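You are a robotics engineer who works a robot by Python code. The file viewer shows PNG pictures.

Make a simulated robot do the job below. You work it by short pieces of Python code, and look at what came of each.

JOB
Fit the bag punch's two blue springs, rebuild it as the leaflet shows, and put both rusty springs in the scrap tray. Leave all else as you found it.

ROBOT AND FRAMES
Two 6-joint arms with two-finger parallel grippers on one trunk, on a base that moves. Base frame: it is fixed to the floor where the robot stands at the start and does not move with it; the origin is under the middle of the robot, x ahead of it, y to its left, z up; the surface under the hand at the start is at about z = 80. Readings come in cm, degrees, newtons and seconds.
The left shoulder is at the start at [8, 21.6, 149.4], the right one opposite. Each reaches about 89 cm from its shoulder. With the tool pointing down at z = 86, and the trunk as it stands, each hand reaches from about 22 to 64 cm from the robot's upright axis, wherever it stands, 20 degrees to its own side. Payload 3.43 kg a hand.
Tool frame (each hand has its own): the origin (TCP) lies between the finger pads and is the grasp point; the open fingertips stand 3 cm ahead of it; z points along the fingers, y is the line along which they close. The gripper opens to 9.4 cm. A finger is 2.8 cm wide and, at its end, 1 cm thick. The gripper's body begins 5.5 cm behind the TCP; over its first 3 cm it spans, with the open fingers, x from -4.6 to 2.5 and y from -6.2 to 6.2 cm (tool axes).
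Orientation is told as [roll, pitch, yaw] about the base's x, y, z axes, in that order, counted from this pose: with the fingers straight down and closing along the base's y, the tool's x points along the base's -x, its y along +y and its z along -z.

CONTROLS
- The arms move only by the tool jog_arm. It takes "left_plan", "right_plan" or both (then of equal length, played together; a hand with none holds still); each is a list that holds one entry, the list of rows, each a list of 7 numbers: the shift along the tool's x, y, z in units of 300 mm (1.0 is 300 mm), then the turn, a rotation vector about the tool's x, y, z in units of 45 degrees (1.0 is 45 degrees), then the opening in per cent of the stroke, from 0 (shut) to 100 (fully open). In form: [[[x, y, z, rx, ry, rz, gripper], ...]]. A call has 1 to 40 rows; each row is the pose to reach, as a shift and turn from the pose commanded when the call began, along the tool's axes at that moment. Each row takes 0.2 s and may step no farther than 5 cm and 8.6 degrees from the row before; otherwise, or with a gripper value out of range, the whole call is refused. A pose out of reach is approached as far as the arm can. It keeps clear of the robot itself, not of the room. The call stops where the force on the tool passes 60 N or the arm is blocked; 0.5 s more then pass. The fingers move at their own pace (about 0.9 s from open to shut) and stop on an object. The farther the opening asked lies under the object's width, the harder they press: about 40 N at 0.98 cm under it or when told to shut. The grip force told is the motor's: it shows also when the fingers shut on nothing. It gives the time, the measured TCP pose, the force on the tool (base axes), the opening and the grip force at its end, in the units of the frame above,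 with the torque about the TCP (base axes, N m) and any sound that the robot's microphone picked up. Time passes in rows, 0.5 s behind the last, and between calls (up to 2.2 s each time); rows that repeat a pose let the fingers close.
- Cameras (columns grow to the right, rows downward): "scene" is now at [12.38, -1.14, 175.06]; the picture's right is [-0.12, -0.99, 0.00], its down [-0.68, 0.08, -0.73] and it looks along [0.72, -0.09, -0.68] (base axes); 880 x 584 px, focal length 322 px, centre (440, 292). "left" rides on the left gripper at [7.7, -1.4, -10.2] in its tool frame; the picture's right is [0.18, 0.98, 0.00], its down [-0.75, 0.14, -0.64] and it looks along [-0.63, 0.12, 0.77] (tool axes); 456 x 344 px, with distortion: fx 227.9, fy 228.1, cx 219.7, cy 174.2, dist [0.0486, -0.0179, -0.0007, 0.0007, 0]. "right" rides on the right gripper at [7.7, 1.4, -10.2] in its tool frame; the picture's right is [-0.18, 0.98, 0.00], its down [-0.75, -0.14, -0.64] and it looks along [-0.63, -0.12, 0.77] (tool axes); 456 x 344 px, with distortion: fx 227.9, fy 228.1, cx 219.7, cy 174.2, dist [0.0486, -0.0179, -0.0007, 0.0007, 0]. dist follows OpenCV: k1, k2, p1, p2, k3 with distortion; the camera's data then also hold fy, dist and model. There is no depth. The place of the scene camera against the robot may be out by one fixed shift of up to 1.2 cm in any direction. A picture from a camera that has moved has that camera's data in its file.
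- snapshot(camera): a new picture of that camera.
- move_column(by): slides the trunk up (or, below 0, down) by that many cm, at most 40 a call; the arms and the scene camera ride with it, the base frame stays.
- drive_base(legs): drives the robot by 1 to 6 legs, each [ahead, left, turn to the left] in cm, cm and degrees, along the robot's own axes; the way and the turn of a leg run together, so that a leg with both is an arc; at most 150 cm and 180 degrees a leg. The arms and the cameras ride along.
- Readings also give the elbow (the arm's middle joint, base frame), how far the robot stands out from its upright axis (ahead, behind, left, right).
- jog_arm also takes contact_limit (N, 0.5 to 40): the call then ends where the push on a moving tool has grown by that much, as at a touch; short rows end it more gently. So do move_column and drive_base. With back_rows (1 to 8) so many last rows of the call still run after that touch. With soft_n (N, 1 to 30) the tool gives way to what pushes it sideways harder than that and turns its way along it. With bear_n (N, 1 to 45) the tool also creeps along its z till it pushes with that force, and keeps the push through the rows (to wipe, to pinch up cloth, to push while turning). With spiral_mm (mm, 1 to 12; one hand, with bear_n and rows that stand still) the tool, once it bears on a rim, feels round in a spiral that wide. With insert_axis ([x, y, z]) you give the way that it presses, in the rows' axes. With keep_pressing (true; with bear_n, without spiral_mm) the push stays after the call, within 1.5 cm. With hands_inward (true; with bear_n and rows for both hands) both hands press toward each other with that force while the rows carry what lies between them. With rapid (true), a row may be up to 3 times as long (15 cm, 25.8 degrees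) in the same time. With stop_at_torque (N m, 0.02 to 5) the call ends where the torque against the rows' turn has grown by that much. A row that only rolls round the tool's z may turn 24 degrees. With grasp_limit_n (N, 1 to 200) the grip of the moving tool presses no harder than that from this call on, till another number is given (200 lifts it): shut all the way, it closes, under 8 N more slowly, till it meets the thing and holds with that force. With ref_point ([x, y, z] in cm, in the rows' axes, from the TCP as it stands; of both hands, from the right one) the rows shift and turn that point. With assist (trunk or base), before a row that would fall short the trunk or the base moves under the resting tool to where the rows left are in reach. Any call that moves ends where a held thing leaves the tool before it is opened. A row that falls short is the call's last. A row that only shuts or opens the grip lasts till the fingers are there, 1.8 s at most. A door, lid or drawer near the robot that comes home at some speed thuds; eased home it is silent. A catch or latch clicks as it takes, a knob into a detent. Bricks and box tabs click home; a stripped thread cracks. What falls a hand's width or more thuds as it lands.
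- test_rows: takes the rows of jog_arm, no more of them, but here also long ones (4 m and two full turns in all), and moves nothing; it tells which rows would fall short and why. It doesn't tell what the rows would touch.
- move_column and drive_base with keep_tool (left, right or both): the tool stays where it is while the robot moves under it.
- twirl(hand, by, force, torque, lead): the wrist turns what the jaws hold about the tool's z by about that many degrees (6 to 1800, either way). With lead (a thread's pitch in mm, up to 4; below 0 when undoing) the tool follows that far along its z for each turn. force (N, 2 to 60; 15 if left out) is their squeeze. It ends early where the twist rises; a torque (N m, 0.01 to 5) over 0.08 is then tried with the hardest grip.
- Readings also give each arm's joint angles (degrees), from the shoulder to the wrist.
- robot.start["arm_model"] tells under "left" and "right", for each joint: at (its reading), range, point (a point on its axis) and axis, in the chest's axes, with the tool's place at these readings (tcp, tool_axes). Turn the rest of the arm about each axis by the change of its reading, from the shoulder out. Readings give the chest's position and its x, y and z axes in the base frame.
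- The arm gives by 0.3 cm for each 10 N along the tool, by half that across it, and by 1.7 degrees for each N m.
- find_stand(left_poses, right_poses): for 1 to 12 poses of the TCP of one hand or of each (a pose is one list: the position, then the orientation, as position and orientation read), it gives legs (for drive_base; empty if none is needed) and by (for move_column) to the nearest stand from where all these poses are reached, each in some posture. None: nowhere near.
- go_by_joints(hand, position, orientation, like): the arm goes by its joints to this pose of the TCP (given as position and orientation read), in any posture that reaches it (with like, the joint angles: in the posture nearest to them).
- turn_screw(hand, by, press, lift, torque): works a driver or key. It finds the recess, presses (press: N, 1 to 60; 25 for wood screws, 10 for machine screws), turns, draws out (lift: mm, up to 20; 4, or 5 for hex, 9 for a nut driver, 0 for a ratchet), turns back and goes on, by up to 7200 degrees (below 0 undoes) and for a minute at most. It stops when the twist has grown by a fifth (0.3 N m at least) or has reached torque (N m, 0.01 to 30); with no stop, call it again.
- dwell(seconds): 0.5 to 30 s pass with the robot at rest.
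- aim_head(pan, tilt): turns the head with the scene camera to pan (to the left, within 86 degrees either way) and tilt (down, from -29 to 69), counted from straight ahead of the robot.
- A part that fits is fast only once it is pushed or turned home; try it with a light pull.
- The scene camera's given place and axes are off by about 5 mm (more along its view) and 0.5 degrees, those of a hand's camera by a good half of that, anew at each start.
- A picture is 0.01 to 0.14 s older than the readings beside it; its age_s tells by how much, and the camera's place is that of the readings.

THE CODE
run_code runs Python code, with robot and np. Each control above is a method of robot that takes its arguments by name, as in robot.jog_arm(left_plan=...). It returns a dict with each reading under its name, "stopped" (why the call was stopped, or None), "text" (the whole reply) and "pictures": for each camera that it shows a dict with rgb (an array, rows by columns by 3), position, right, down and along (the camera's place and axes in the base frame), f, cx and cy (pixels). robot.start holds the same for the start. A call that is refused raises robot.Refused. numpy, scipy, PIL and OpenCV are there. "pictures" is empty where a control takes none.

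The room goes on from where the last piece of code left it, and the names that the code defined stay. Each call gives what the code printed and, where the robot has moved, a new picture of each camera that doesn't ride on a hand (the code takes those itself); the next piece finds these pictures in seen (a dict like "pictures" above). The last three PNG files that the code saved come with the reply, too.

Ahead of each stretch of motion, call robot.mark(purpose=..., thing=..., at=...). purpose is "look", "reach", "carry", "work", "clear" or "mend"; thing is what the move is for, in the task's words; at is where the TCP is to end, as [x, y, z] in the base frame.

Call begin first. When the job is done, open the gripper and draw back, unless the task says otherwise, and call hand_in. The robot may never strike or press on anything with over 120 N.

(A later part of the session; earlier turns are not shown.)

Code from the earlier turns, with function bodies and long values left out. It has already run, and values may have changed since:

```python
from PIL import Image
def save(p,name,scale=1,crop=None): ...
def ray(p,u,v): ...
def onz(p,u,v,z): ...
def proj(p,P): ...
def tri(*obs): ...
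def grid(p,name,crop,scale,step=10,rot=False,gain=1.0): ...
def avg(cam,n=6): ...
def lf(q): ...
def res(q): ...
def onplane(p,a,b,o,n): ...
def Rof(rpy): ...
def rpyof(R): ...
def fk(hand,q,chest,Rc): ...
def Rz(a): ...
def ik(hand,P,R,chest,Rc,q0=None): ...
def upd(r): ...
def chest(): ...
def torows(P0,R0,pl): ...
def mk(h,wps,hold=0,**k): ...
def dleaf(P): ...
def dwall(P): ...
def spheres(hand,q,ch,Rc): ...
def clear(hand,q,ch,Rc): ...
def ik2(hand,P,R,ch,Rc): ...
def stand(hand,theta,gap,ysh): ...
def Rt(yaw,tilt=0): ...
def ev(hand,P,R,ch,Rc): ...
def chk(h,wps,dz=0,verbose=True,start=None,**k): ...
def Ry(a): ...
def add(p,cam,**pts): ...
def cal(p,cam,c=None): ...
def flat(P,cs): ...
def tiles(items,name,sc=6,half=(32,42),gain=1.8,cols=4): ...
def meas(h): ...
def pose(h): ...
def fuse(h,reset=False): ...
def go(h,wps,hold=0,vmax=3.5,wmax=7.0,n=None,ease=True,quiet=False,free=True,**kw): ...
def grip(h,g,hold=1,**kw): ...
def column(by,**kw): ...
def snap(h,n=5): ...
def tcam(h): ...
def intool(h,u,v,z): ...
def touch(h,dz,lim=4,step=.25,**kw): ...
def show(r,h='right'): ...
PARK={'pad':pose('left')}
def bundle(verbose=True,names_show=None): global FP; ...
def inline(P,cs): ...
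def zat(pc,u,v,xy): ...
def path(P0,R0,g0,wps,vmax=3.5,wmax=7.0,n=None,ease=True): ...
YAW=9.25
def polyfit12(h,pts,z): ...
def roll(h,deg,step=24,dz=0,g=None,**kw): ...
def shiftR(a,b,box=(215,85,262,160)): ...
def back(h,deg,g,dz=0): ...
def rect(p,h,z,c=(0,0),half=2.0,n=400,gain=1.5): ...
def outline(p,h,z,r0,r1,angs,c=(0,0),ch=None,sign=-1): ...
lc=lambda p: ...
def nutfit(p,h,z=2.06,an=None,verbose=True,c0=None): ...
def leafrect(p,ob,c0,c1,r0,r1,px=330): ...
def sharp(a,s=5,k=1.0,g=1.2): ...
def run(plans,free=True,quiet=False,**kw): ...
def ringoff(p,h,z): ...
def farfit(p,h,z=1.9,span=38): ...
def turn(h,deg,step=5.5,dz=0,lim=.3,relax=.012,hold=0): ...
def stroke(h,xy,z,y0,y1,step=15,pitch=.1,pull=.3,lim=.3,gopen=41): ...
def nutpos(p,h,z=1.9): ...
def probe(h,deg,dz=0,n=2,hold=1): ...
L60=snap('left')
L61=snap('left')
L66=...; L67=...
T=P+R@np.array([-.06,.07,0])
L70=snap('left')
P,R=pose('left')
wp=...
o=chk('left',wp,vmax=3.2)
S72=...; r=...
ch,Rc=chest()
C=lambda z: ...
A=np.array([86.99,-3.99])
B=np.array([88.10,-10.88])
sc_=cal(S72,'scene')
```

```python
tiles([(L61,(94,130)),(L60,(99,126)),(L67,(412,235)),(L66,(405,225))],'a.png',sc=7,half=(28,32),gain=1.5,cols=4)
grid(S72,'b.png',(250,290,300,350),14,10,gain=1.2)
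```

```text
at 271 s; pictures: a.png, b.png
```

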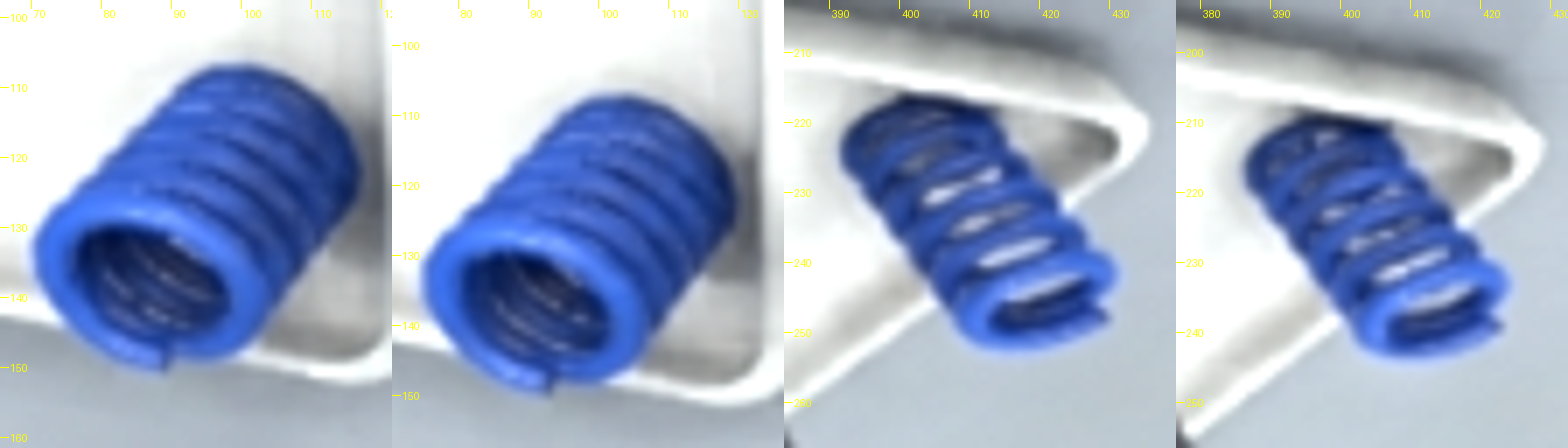

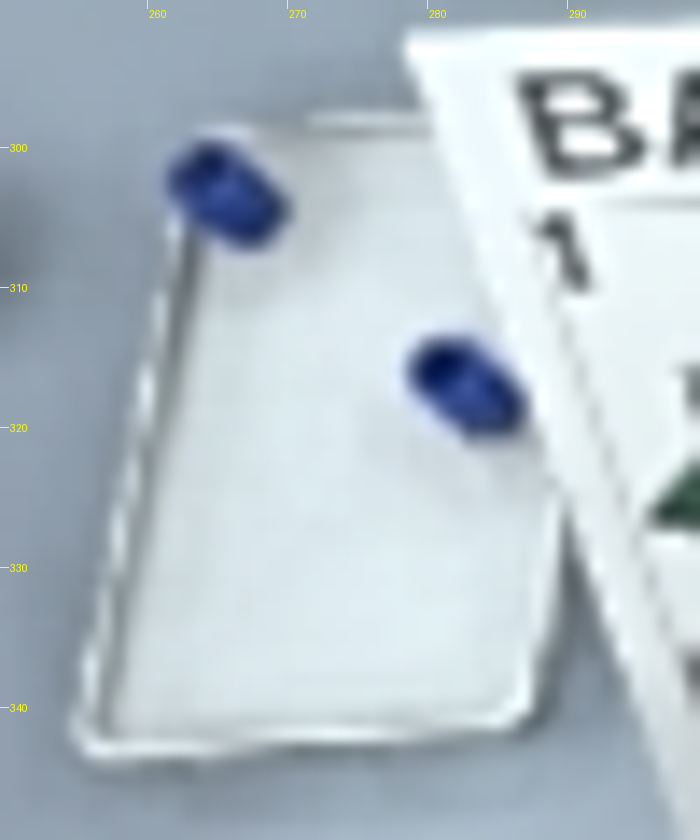

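```python
cl=lambda p:cal(p,'left')
top=tri((cl(L61),87.3,136.8),(cl(L60),91.2,135.5),(cl(L67),419.5,245),(cl(L66),413,236));print('top',top)
bot=tri((cl(L61),102,120),(cl(L60),105.5,120),(cl(L67),403,222),(cl(L66),397.5,215));print('bot',bot)
print('rim',tri((cl(L61),121,150),(cl(L67),434,220.5)))
X=top[0]
print('dia',np.linalg.norm(onz(cl(L61),70.3,133.5,X[2]-.1)-onz(cl(L61),104.5,140,X[2]-.1)),'inner',np.linalg.norm(onz(cl(L61),76.5,134,X[2]-.1)-onz(cl(L61),98.5,139.5,X[2]-.1)))
a=onz(sc_,263.9,301.9,X[2]);b=onz(sc_,281.3,315.9,X[2]);print(a,b,X+(b-a))
BL1=X;BL2=X+(b-a)
for uv in [(487.5,282),(492,314),(520,281),(526,313.5)]: print('tray',onz(sc_,*uv,83.2).round(1))
```

```text
top (array([69.79, 36.26, 82.65]), [0.05, 0.03, 0.0, 0.07])
bot (array([70.01, 36.2 , 80.43]), [0.08, 0.02, 0.03, 0.07])
rim (array([71.51, 37.5 , 80.78]), [0.01, 0.01])
dia 1.694168813852557 inner 1.081862191490701
[69.78 36.   82.65] [65.59 29.85 82.65] [65.61 30.12 82.65]
tray [ 78.2 -28.5  83.2]
tray [ 67.9 -29.4  83.2]
tray [ 78.9 -38.2  83.2]
tray [ 68.4 -39.   83.2]
at 271 s; pictures: none, as the robot has not moved
```

```python
robot.mark(purpose='clear',thing='green top plate',at=[46.4,39.9,87])
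r=grip('left',56,hold=0)
L73=snap('left')
P,R=pose('left')
wl=[(P+[0,0,3.5],None,None,2.5),([54,41,92],Rt(-70),34),([68,37,99],Rt(-45),None),([76,30,101.5],Rt(-30),None)]
wr=[([85.5,-20,100],Rt(35,8),30),([*A,98.5],Rt(30,15),None)]
o1=chk('left',wl);o2=chk('right',wr);print(o1[:,1].round(1),o2[:,1].round(1),len(o1),len(o2))
if min(o1[:,1].min(),o2[:,1].min())>2.3 and max(o1[:,0].max(),o2[:,0].max())<.05:
    n=max(len(o1),len(o2))
    robot.mark(purpose='reach',thing='left punch (right hand); left hand to its rusty spring',at=[*A,92.3])
    r=run({'left':mk('left',wl,n=n),'right':mk('right',wr,n=n)},grasp_limit_n=200)
    r=column(-1.7)
    R70=snap('right');Image.fromarray(R70['rgb']).resize((1368,1032),Image.BICUBIC).save('a.png')
```

```text
l t 271.7 ok | pos [46.41, 39.83, 83.3] ori [-0.1, -0.1, -80.3] F [-1.0, 0.4, 0.8] T [0.02, -0.03, -0.02] w 5.24 ff 0.0 elbow 85.1 J7 -142.5
    dev [ 0.02 -0.06 -0.04] 0.6 cmd [46.39 39.89 83.34]
left rows 14 maxerr 0.00 leaf 4.5@13 wall 10.7 elbow 78..93 J6min -110 J7 -143..-56 end leaf 4.5
right rows 10 maxerr 0.00 leaf 4.6@5 wall 5.0 elbow 44..71 J6min -103 J7 -36..0 end leaf 6.7
[15.9 16.4 16.  15.  14.1 13.  11.8 10.5  9.1  7.7  6.4  5.3  4.7  4.5] [8.6 7.4 6.3 5.3 4.7 4.6 5.  5.7 6.3 6.7] 14 10
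l t 275.1 ok | pos [76.0, 30.09, 101.69] ori [0.2, 0.0, -29.5] F [0.2, 0.1, -0.1] T [-0.02, -0.01, 0.01] w 3.25 ff 0.0 elbow 78.4 J7 -56.5
    dev [0.   0.09 0.19] 0.5 cmd [ 76.    30.05 101.59]
r t 275.1 ok | pos [87.1, -3.9, 98.52] ori [-0.3, -15.0, 29.9] F [0.2, -0.3, 0.4] T [0.03, -0.02, 0.02] w 2.83 ff 0.0 elbow 44.3 J7 0.5
    dev [0.11 0.09 0.02] 0.3 cmd [87.05 -3.94 98.51]
left dev [0.17 0.08 0.04]
right dev [ 0.14  0.03 -0.01]
column None [21.26, -15.89, 141.61]
at 276 s; pictures: scene, a.png
```

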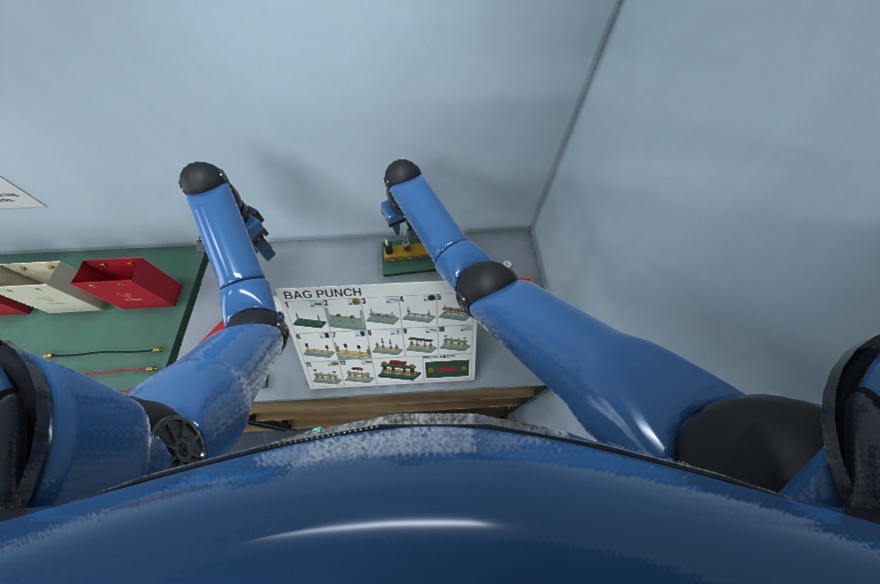

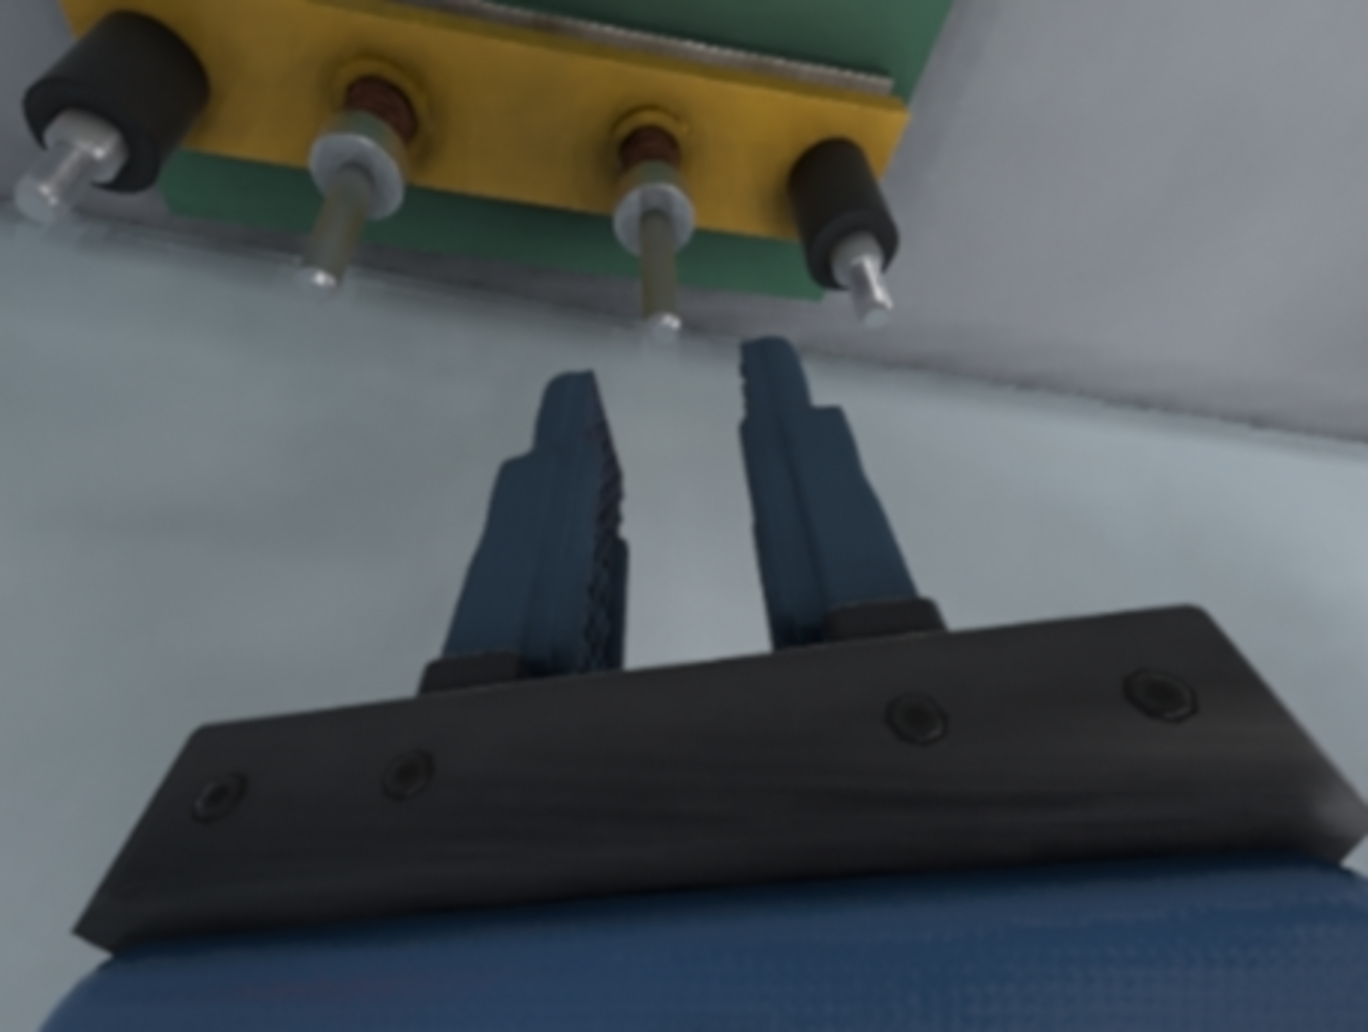

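```python
cr=lambda p:cal(p,'right')
grid(R70,'a.png',(90,10,300,125),6.5,10,gain=1.7)
for nm,X in [('A',A),('B',B),('L',[86.16,1.2]),('R',[88.94,-16.12])]:
    print(nm,[proj(cr(R70),np.r_[X,z])[0].round(1).tolist() for z in (91.97,90.83,87.8,86.7,84.5)])
```

```text
A [[221.2, 106.6], [220.3, 95.7], [218.4, 70.8], [217.8, 62.9], [216.7, 48.6]]
B [[105.2, 91.6], [109.5, 80.4], [119.4, 55.1], [122.5, 47.1], [127.9, 32.9]]
L [[296.3, 115.5], [292.5, 104.9], [283.8, 80.4], [281.1, 72.6], [276.1, 58.4]]
R [[-1.1, 77.4], [9.0, 66.0], [31.4, 40.6], [38.3, 32.8], [50.5, 18.9]]
at 276 s; pictures: a.png
```

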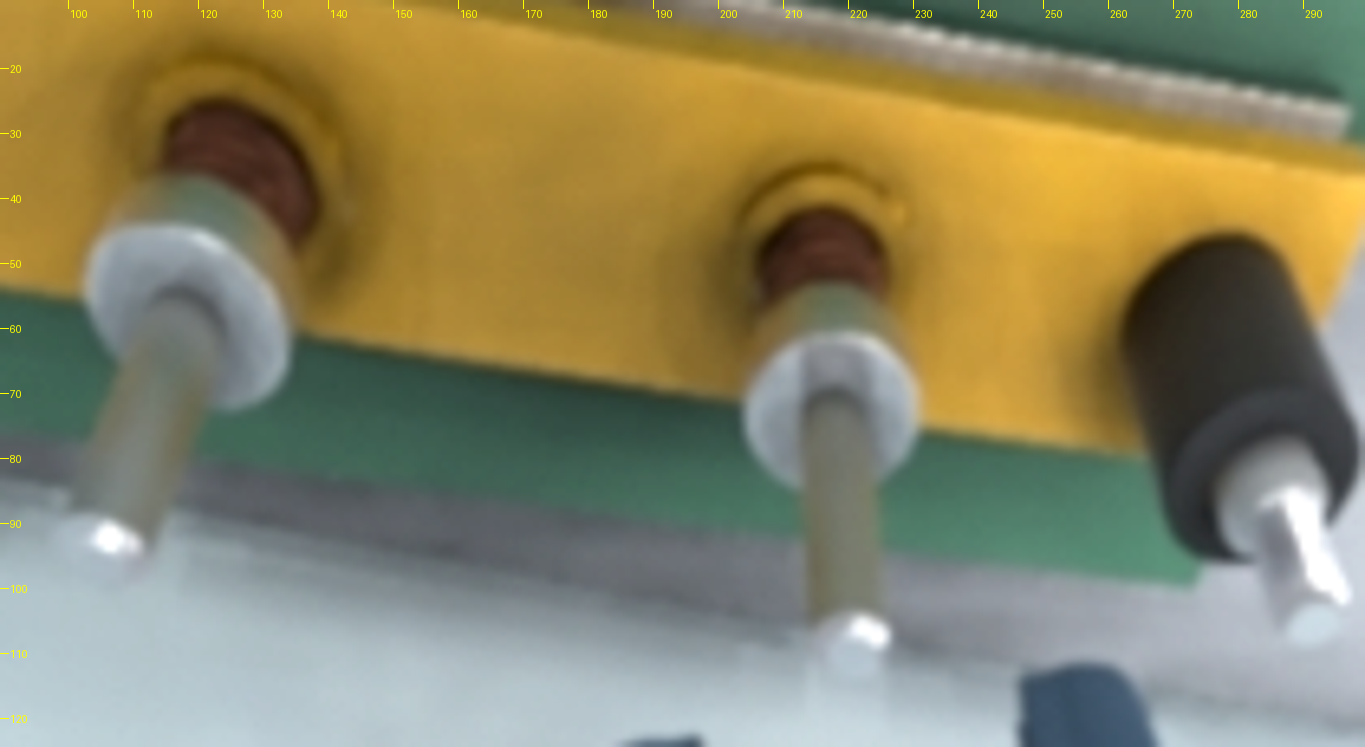

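```python
T=np.array([86.67,-4.24,92.3])
o=chk('right',[(T,Rt(30,15),None,2.0)])
r=go('right',[(T,Rt(30,15),None,2.0)])
R71=snap('right');grid(R71,'a.png',(170,70,280,200),7,10,gain=1.9)
P,R=pose('right')
def wtool(h,X):
    P,R=pose(h);return R.T@(np.array(X)-P)
for z in (92.2,87.97): print(wtool('right',np.r_[A,z]),proj(tcam('right'),wtool('right',np.r_[A,z])))
```

```text
right rows 4 maxerr 0.00 leaf 3.7@3 wall 5.1 elbow 34..42 J6min -74 J7 0..0 end leaf 3.7
r t 277.0 ok | pos [86.65, -4.24, 92.29] ori [0.3, -15.2, 29.8] F [-0.6, -0.2, 0.0] T [0.01, -0.02, 0.03] w 2.83 ff 0.1 elbow 34.2 J7 0.3
    dev [-0.02  0.   -0.01] 0.4 cmd [86.67 -4.24 92.3 ]
[-0.37  0.05  0.2 ] [[228.09 169.63]]
[0.73 0.05 4.28] [[223.51 117.78]]
at 277 s; pictures: scene, a.png
```

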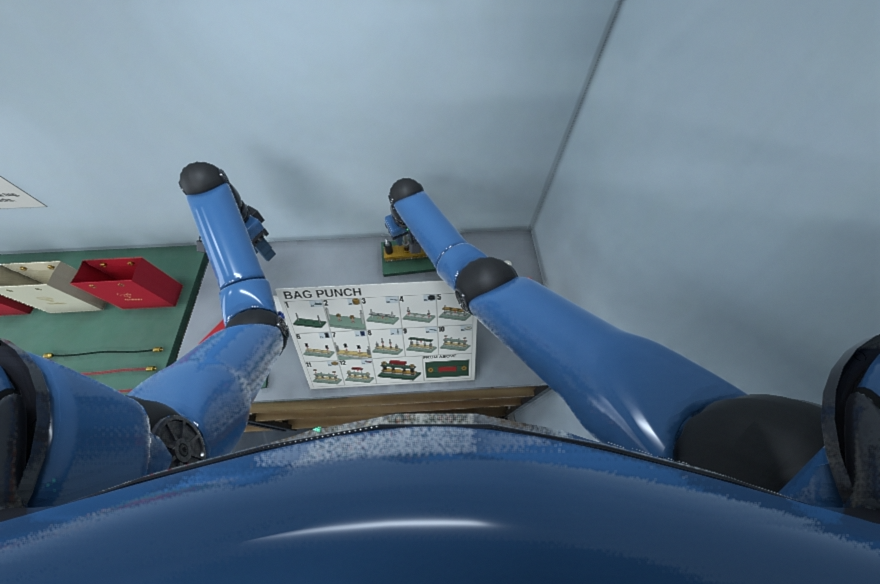

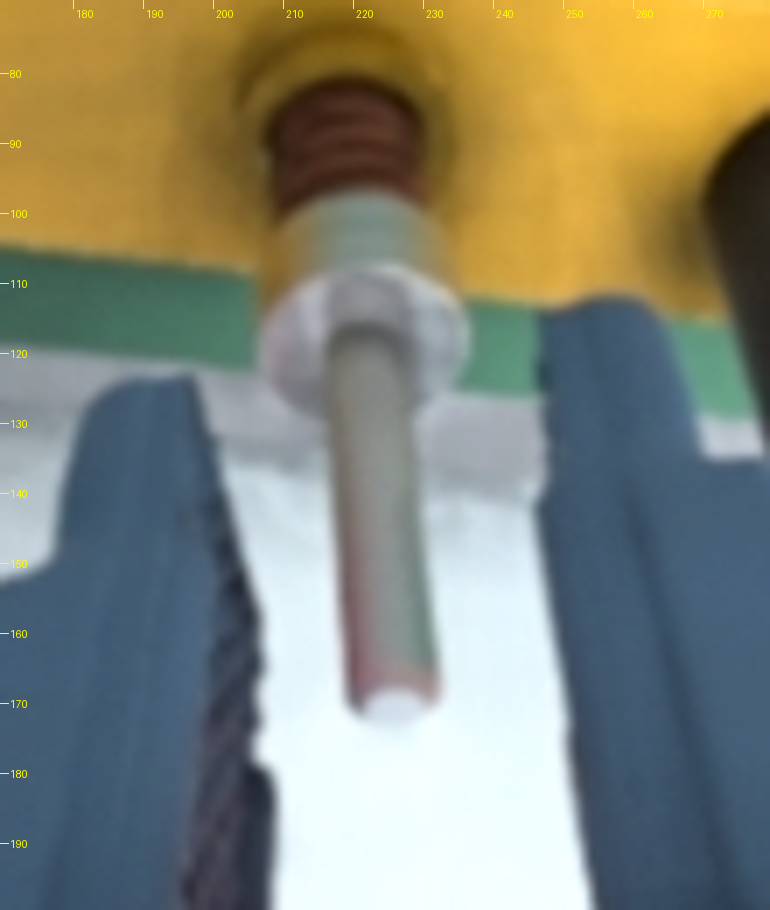

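```python
c0=intool('right',225.3,146,1.85);c1=intool('right',226,170.5,.2);c2=intool('right',221.7,119.5,4.28);print(c0,c1,c2)
P,R=pose('right');dy=(c1[1]+c2[1])/2-c0[1];print(dy)
r=run({'right':[[0,float(dy/30),0,0,0,0,0.]]*3},free=False)
R72=snap('right');PAG=(pose('right')[0].copy(),pose('right')[1].copy())
if .5<r['right_grip_width']<1.0:
    robot.mark(purpose='carry',thing='left punch: draw it out and hold it aside',at=[*PAG[0][:2],98.5])
    r=go('right',[(PAG[0]+[0,0,5.5],None,None)],n=9,ease=False,contact_limit=8)
    R73=snap('right')
    tiles([(R72,(222,110)),(R73,(222,110))],'a.png',sc=5.5,half=(55,85),gain=1.9)
```

```text
[0.12 0.01 1.85] [-0.41 -0.07  0.2 ] [ 0.64 -0.09  4.28]
-0.09347796985778545
r t 278.6 ok | pos [86.64, -4.24, 92.33] ori [0.2, -15.1, 29.8] F [0.0, -0.6, 0.6] T [0.02, 0.0, 0.0] w 0.68 ff 40.0 elbow 34.3 J7 0.2
    dev [-0.07  0.08  0.03] 0.2 cmd [86.71 -4.32 92.3 ]
r t 281.2 ok | pos [86.61, -4.26, 97.81] ori [0.3, -15.1, 29.8] F [0.4, 0.3, -0.9] T [-0.04, 0.0, -0.02] w 0.68 ff 40.3 elbow 49.2 J7 0.2
    dev [-0.1   0.06  0.01] 0.2 cmd [86.69 -4.31 97.8 ]
at 281 s; pictures: scene, a.png
```

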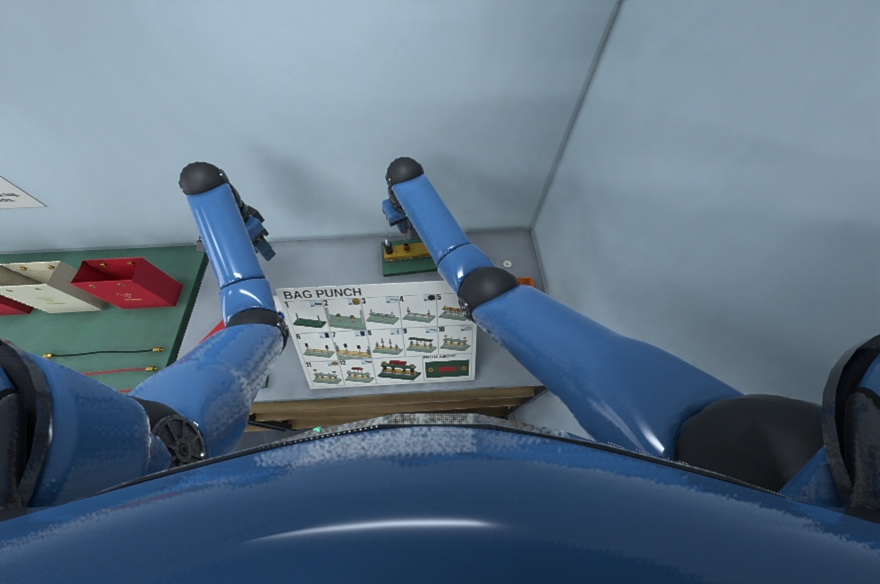

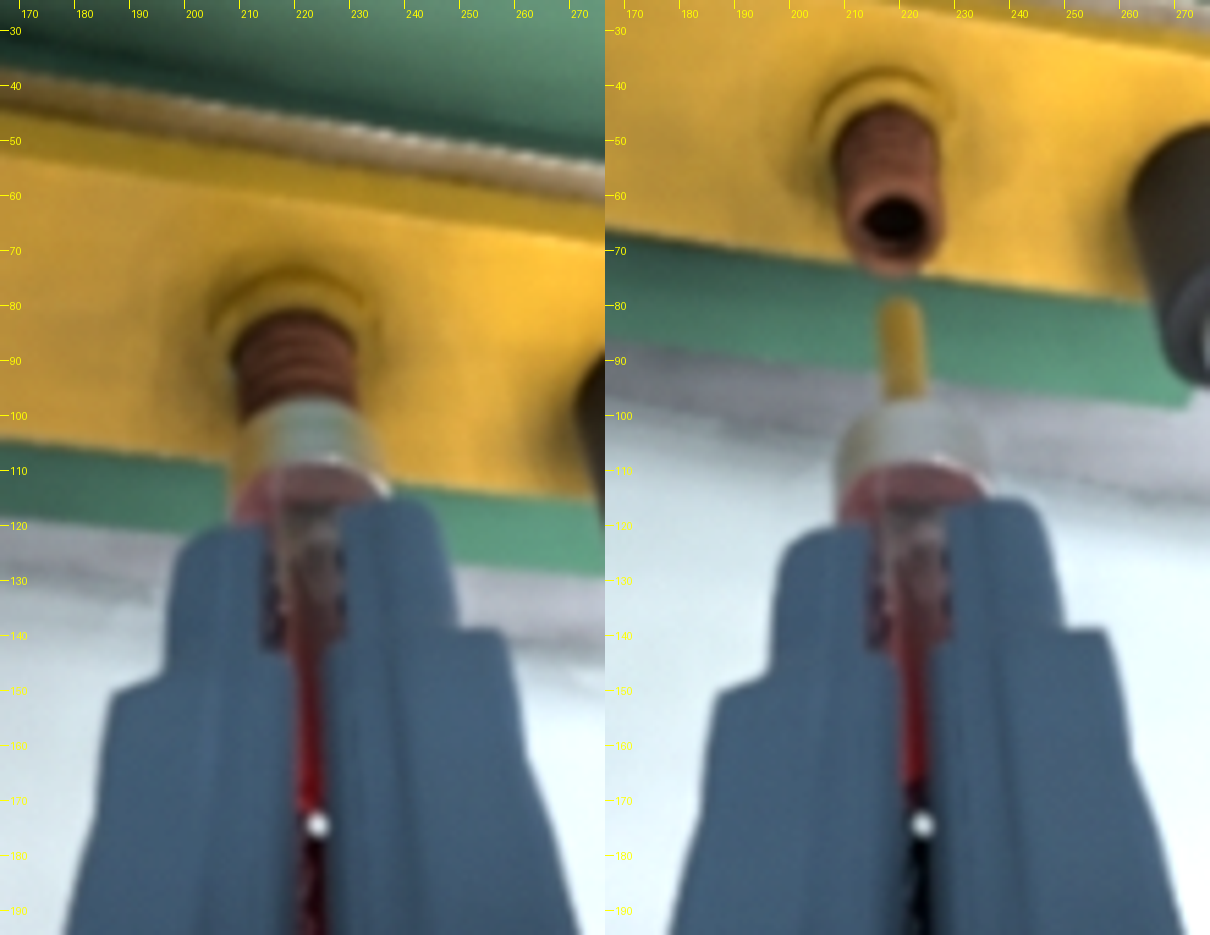

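```python
print('tip',zat(cr(R73),220,81.5,A),'spring top',zat(cr(R73),219,65,A),'ring',zat(cr(R73),217.5,49.5,A))
wr=[([85,-7,101.5],None,None,2.5),([82,-20,103],None,None),([73,-34,101],Rt(20,15),None),([55,-36,98],Rt(10,15),None)]
o=chk('right',wr);print(o[:,1].round(1),o[:,4].round())
wl=[([82,20,102],Rt(-20),None),([86,8,100.5],Rt(-9),None),([*A,96],Rt(-5),None),([*A,92],Rt(-5),None,2.0)]
o=chk('left',wl);print(o[:,1].round(1))
wl2=[([*A,94],None,None,2.0),([85,-10,97.5],Rt(-15),None),([80,-22,98],Rt(-30),None),([74.5,-32,95],Rt(-40),None),([72,-35,91.5],Rt(-40),None),([72,-35,88.3],Rt(-40),None,2.0)]
o=chk('left',wl2,start=(np.r_[A,88.3],Rt(-5)));print(o[:,1].round(1),o[:,3].round())
```

```text
tip [87.01 -4.02 89.2 ] spring top [86.99 -3.98 86.91] ring [86.99 -3.99 84.43]
right rows 18 maxerr 0.00 leaf 3.8@4 wall 5.0 elbow 53..139 J6min -109 J7 -16..0 end leaf 6.9
[4.7 4.6 4.2 3.9 3.8 4.5 5.5 6.6 7.6 7.5 7.4 7.  6.8 6.2 6.4 6.4 6.6 6.9] [ -83.  -88.  -93.  -97. -100. -102. -104. -106. -107. -108. -109. -109.
 -109. -109. -107. -105. -104. -103.]
left rows 15 maxerr 0.00 leaf 2.9@0 wall 3.9 elbow 42..78 J6min -111 J7 -53..4 end leaf 3.4
[2.9 3.  3.3 3.6 3.8 4.  4.1 4.2 4.2 4.3 4.3 4.1 3.6 3.4 3.4]
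left rows 17 maxerr 0.00 leaf 2.7@15 wall 4.4 elbow 24..59 J6min -100 J7 -1..4 end leaf 2.8
[3.5 3.3 3.5 3.8 3.8 3.7 3.6 3.7 3.9 4.2 3.8 3.6 3.8 3.6 3.  2.7 2.8] [33. 40. 46. 52. 56. 58. 59. 59. 59. 58. 56. 52. 48. 43. 35. 29. 24.]
at 281 s; pictures: none, as the robot has not moved
```

```python
n=19
rl=mk('left',wl,n=n-3);rl=[[0,0,0,0,0,0,rl[0][6]]]*3+rl
rr=mk('right',wr,n=n)
robot.mark(purpose='reach',thing='left rusty spring (left hand); right hand holds the punch aside',at=[*A,89])
r=run({'left':rl,'right':rr})
L74=snap('left');Image.fromarray(L74['rgb']).resize((1368,1032),Image.BICUBIC).save('a.png')
for z in (86.9,84.45): print(proj(cl(L74),np.r_[A,z]))
```

```text
l t 285.5 ok | pos [86.77, -4.01, 92.35] ori [0.0, -0.3, -5.1] F [0.2, 0.1, 0.0] T [0.01, 0.01, -0.01] w 3.25 ff 0.1 elbow 43.8 J7 4.3
    dev [-0.22 -0.02  0.35] 0.3 cmd [86.88 -4.   92.17]
r t 285.5 ok | pos [55.01, -36.33, 98.01] ori [0.3, -15.2, 10.1] F [0.6, 0.4, -0.7] T [0.0, 0.0, 0.01] w 0.68 ff 40.7 elbow 139.1 J7 -9.1
    dev [ 0.01 -0.33  0.01] 0.4 cmd [ 55.   -36.17  98.  ]
[[219.78 128.18]]
[[219.83 113.36]]
at 285 s; pictures: scene, a.png
```

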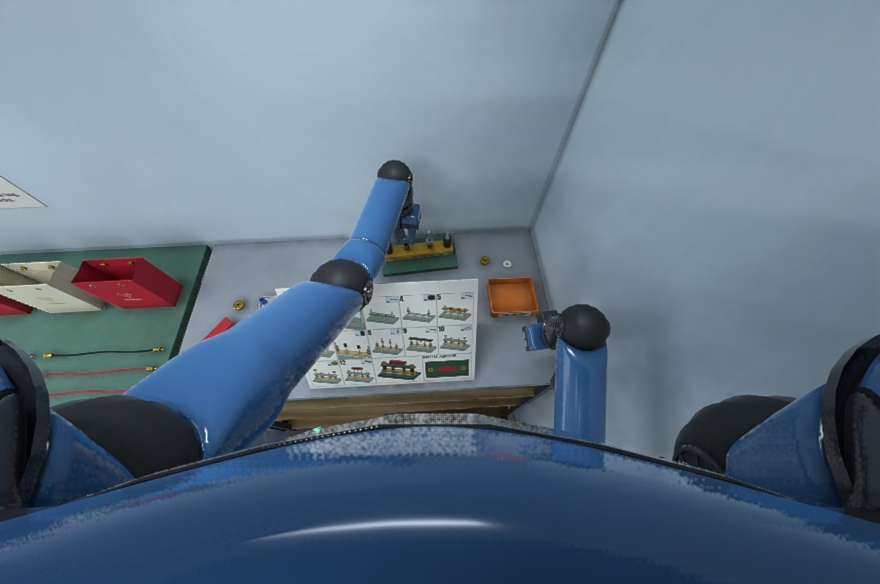

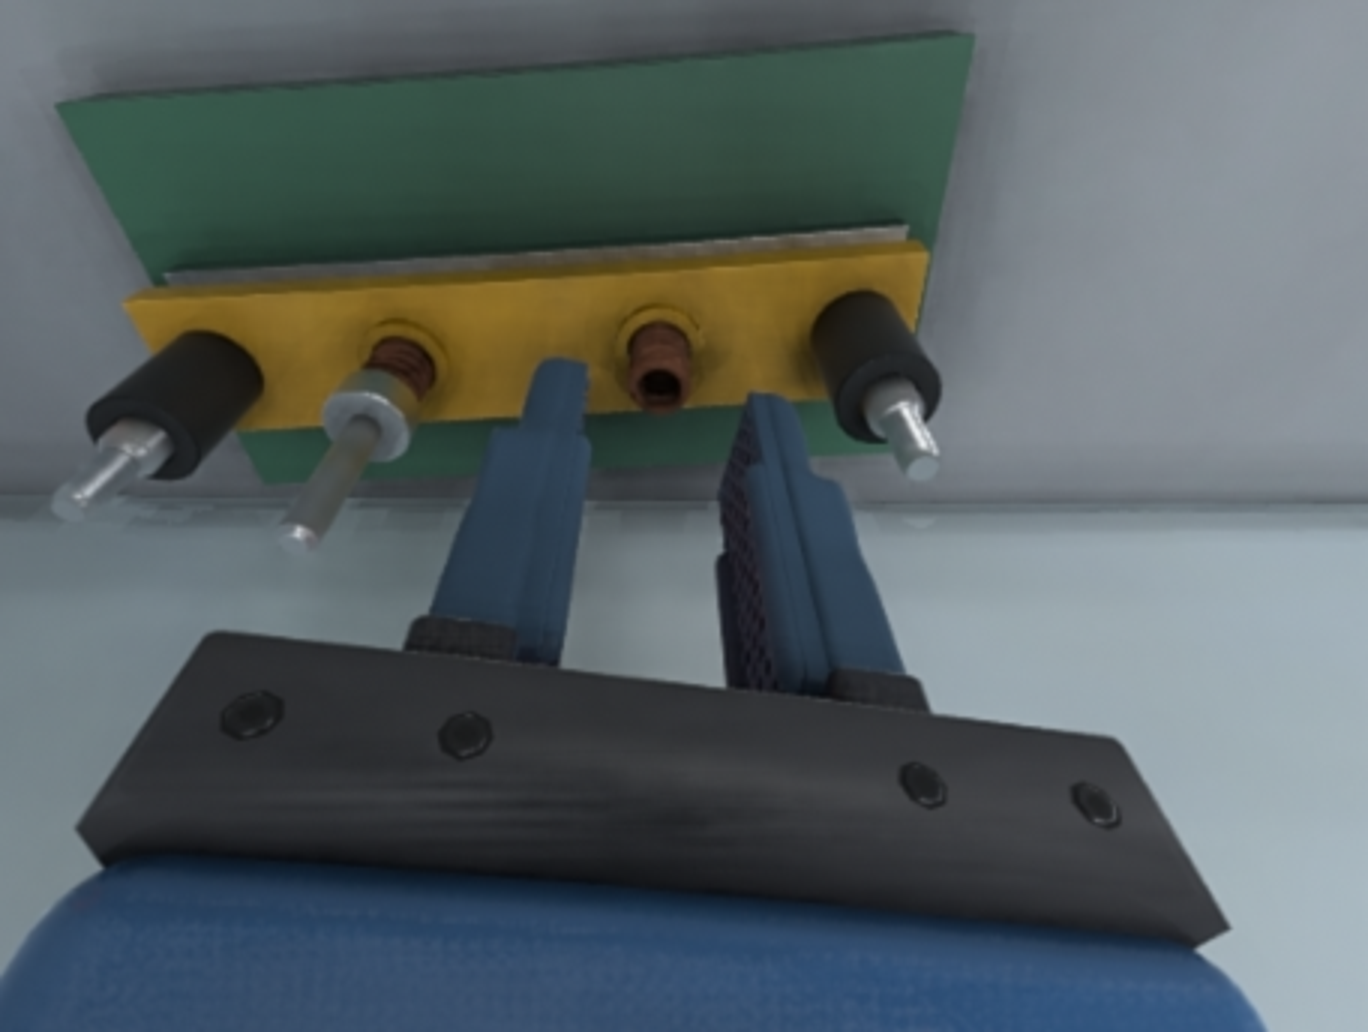

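```python
r=go('left',[([A[0]-.03,A[1]+.02,88.9],Rt(-5),None,2.0)])
L75=snap('left')
r=grip('left',0,hold=1)
L76=snap('left');SAG=(pose('left')[0].copy(),pose('left')[1].copy())
tiles([(L75,(218,145)),(L76,(218,145))],'a.png',sc=8,half=(45,45),gain=1.7)
S76=avg('scene',10);grid(S76,'b.png',(475,260,560,330),10,10)
```

```text
l t 286.9 ok | pos [87.06, -3.89, 88.86] ori [0.0, -0.3, -5.1] F [0.0, 0.0, 0.3] T [0.03, 0.0, 0.0] w 3.25 ff 0.2 elbow 30.5 J7 4.2
    dev [ 0.1   0.08 -0.04] 0.3 cmd [86.99 -3.94 88.89]
l t 287.8 ok | pos [87.04, -3.89, 88.82] ori [0.0, 0.3, -4.9] F [-0.2, 0.4, -0.2] T [0.01, 0.0, -0.02] w 1.41 ff 40.0 elbow 29.0 J7 4.5
    dev [ 0.05  0.05 -0.07] 0.4 cmd [86.99 -3.94 88.89]
at 288 s; pictures: scene, a.png, b.png
```

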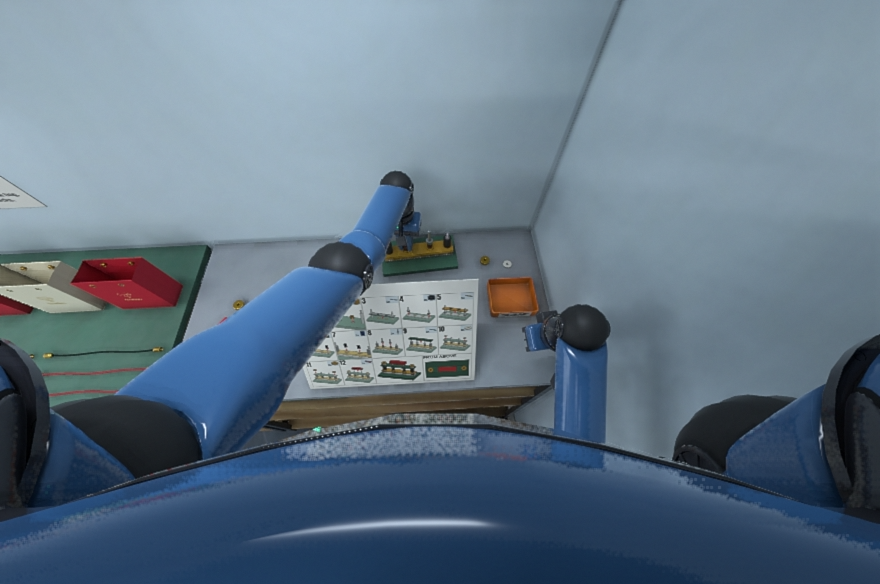

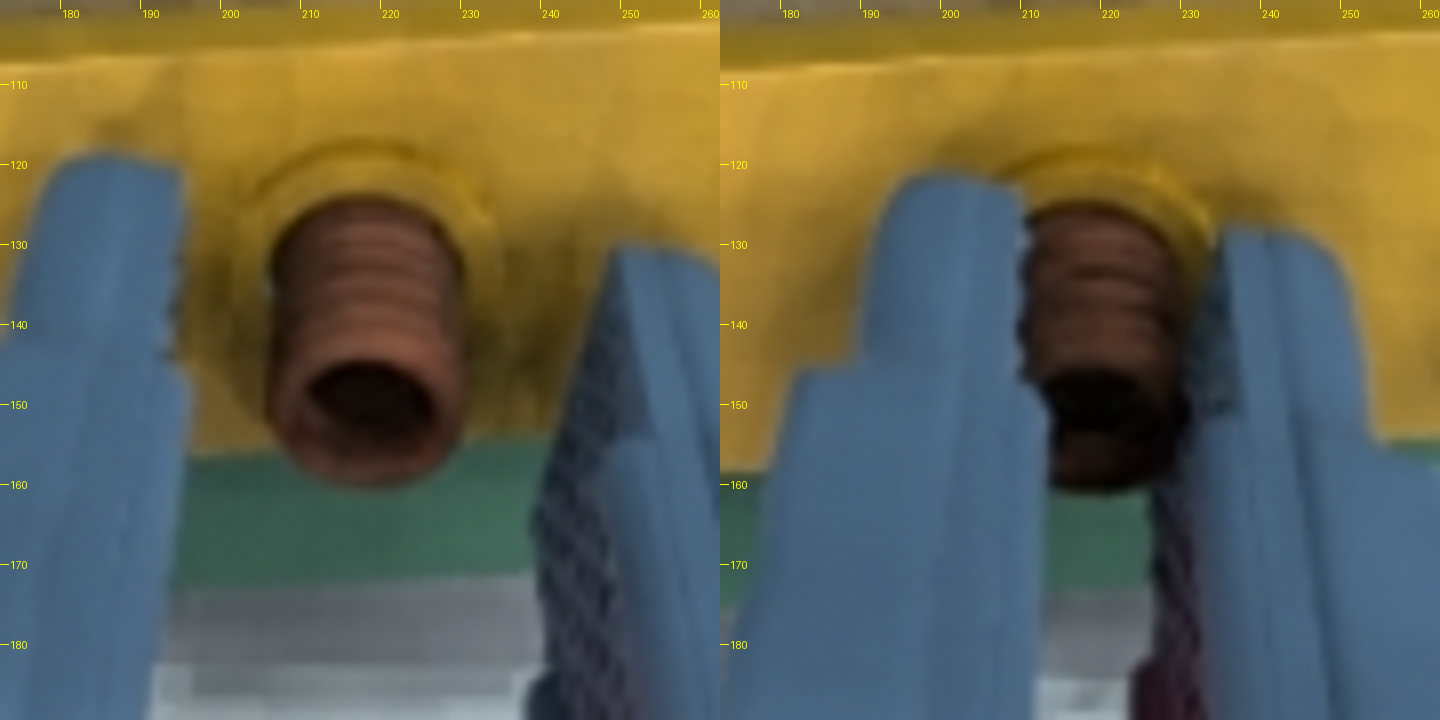

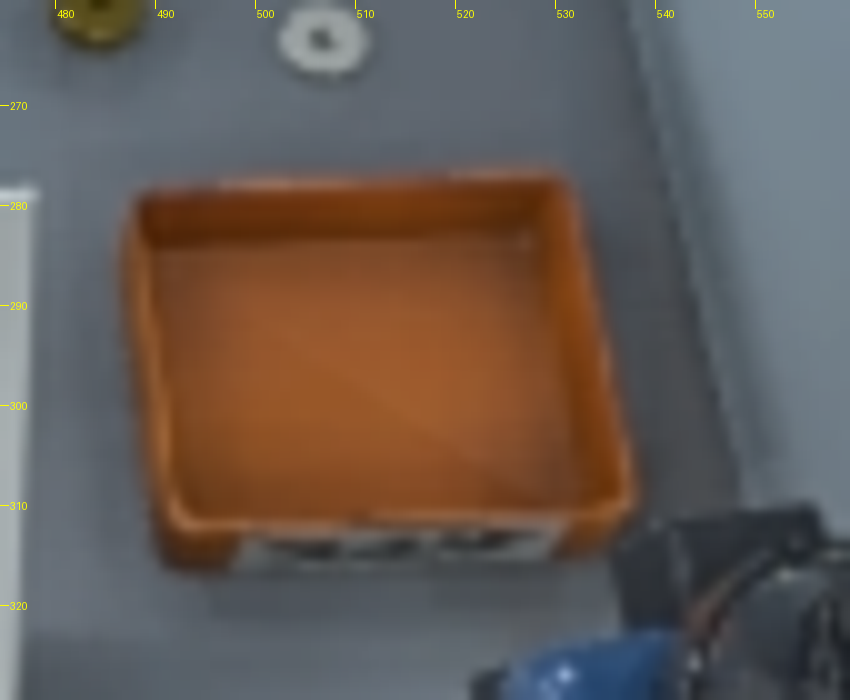

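```python
robot.mark(purpose='carry',thing='left rusty spring: to the scrap tray',at=[72,-35,88.3])
r=go('left',[(SAG[0]+[0,0,2.0],None,None)],n=4,ease=False,contact_limit=5)
L77=snap('left');grid(L77,'a.png',(150,80,300,180),8,10,gain=1.6)
```

```text
l t 289.1 ok | pos [87.08, -4.07, 90.79] ori [0.0, 0.2, -4.9] F [0.3, 0.7, -1.1] T [0.02, 0.04, -0.01] w 1.41 ff 39.6 elbow 37.5 J7 4.6
    dev [ 0.09 -0.13 -0.1 ] 0.3 cmd [87.01 -3.98 90.86]
at 289 s; pictures: scene, a.png
```

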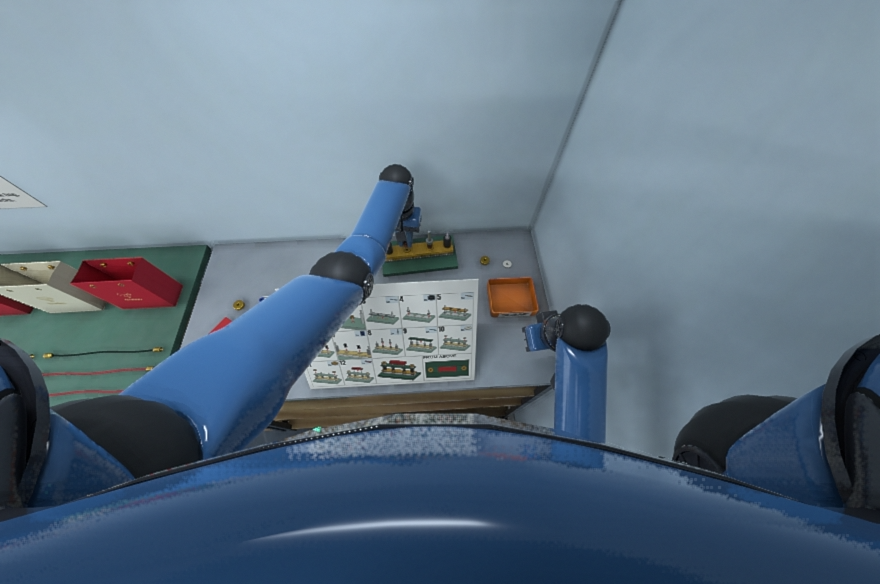

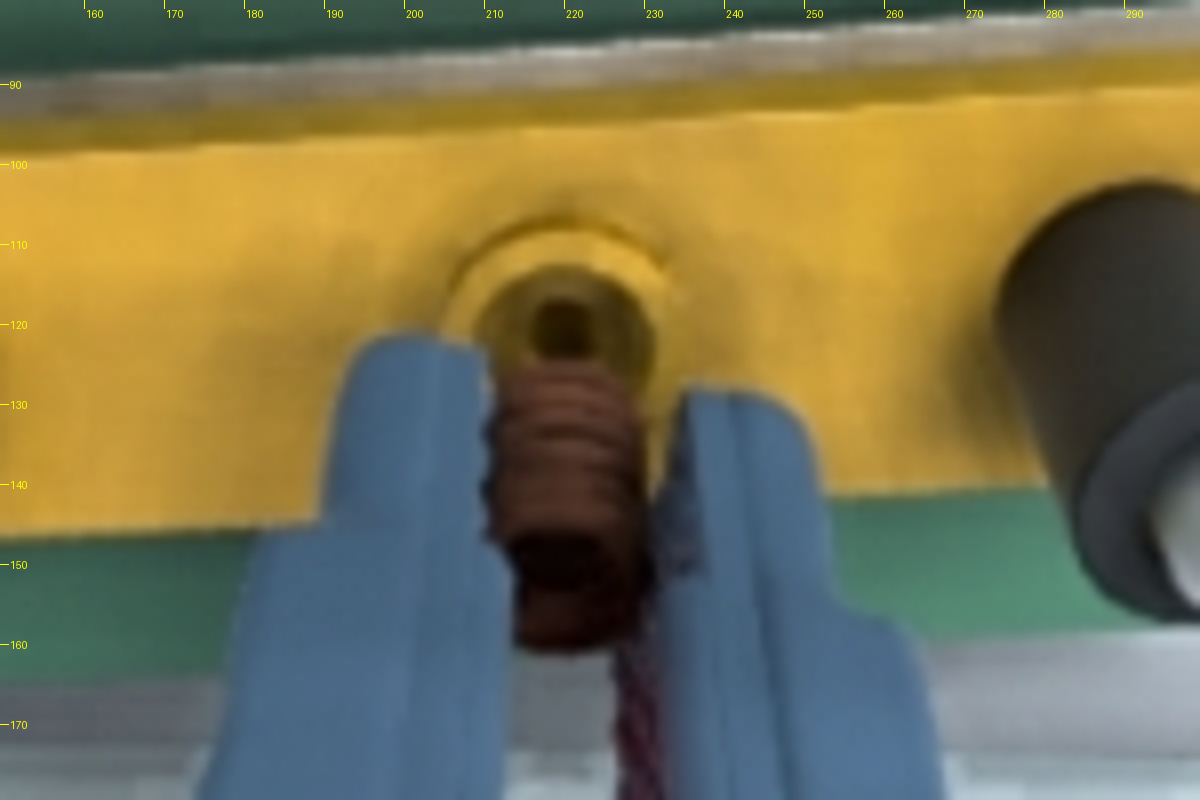

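```python
s_=cal(S76,'scene')
print([onz(s_,*uv,83.0).round(1).tolist() for uv in [(488,278.5),(531,277),(537,310),(492.5,312)]])
wl2=[([86.8,-4.2,95.5],None,None,2.5),([84,-10,98],Rt(-15),None),([80,-22,98],Rt(-30),None),([74.5,-32,95],Rt(-40),None),([72,-35,91.5],Rt(-40),None),([72,-35,88.3],Rt(-40),None,2.0)]
o=chk('left',wl2);print(o[:,1].round(1))
t=robot.test_rows(left_plan=[mk('left',wl2)]);print(t['text'][:400])
```

```text
[[78.6, -28.5, 83.0], [79.5, -41.2, 83.0], [68.9, -41.8, 83.0], [67.8, -29.4, 83.0]]
left rows 16 maxerr 0.00 leaf 2.7@14 wall 4.4 elbow 24..62 J6min -101 J7 -1..4 end leaf 2.7
[3.4 3.7 3.7 3.4 3.1 3.2 3.5 3.9 4.2 3.8 3.6 3.8 3.6 3.  2.7 2.7]
every row is in reach
at 289 s; pictures: scene
```

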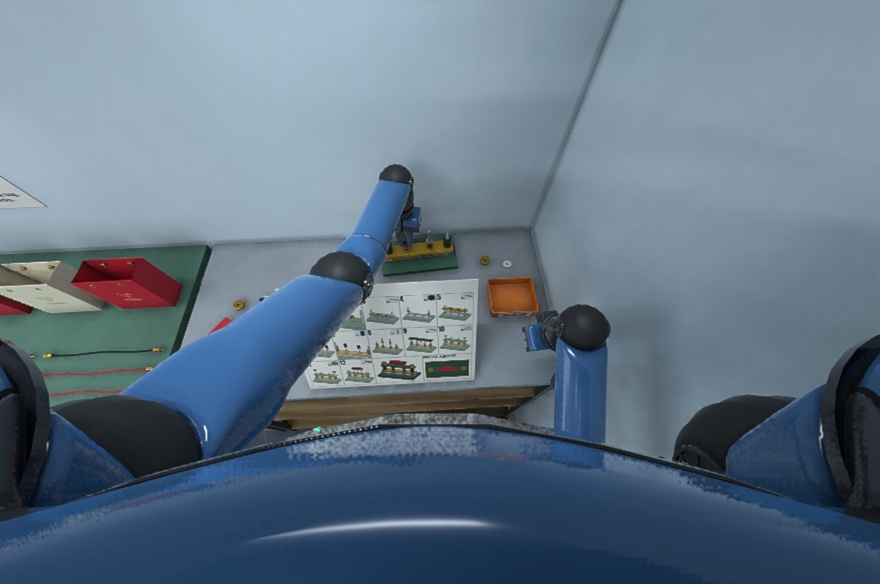

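```python
r=go('left',wl2)
L78=snap('left');Image.fromarray(L78['rgb']).resize((912,688),Image.BICUBIC).save('a.png')
```

```text
l t 292.7 ok | pos [72.14, -35.1, 88.21] ori [-0.2, -0.1, -39.8] F [0.5, 1.1, -0.2] T [0.02, 0.01, -0.02] w 1.41 ff 40.1 elbow 21.0 J7 3.0
    dev [ 0.14 -0.1  -0.09] 0.3 cmd [ 72.07 -35.05  88.25]
at 293 s; pictures: scene, a.png
```

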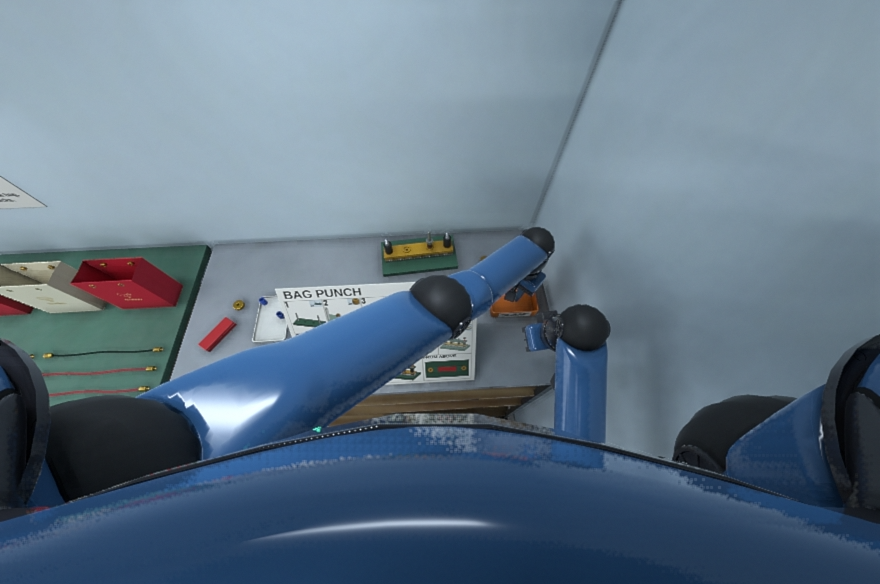

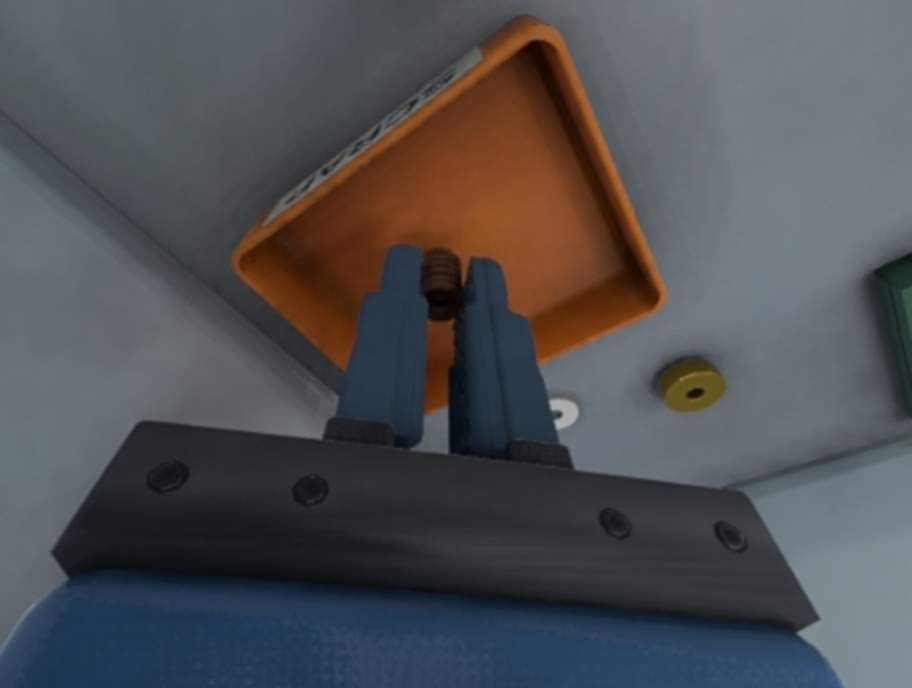

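```python
robot.mark(purpose='clear',thing='left rusty spring: let it go in the scrap tray',at=[72,-35,88.3])
r=grip('left',34,hold=1)
L79=snap('left');Image.fromarray(L79['rgb']).resize((912,688),Image.BICUBIC).save('a.png')
wl3=[([72,-35,91.5],None,None,2.5),([74.5,-32,95],None,None),([81,-22,98.5],Rt(-30),None),([86,-6,100],Rt(-15),None),([86,8,101],Rt(-8),None),([82,20,102],Rt(-5),None),([76,30,100.5],None,None),([70.3,36,94],None,None),([69.85,36.25,87.3],Rt(-5),None,2.5)]
o=chk('left',wl3,vmax=4);print(o[:,1].round(1))
```

```text
l t 293.6 ok | pos [72.13, -35.06, 88.42] ori [-0.2, -0.1, -39.8] F [0.2, -0.1, -0.3] T [0.03, -0.02, -0.01] w 3.22 ff 0.0 elbow 21.2 J7 3.0
    dev [ 0.06 -0.01  0.17] 0.1 cmd [ 72.07 -35.05  88.25]
left rows 27 maxerr 0.00 leaf 2.9@0 wall 4.1 elbow 31..79 J6min -111 J7 -41..3 end leaf 5.0
[2.9 3.5 3.8 3.7 4.7 4.8 4.6 4.8 5.  5.  4.7 4.4 4.3 4.4 4.5 4.2 3.8 3.6
 3.2 3.1 3.7 4.6 5.5 5.5 5.3 5.1 5. ]
at 294 s; pictures: scene, a.png
```

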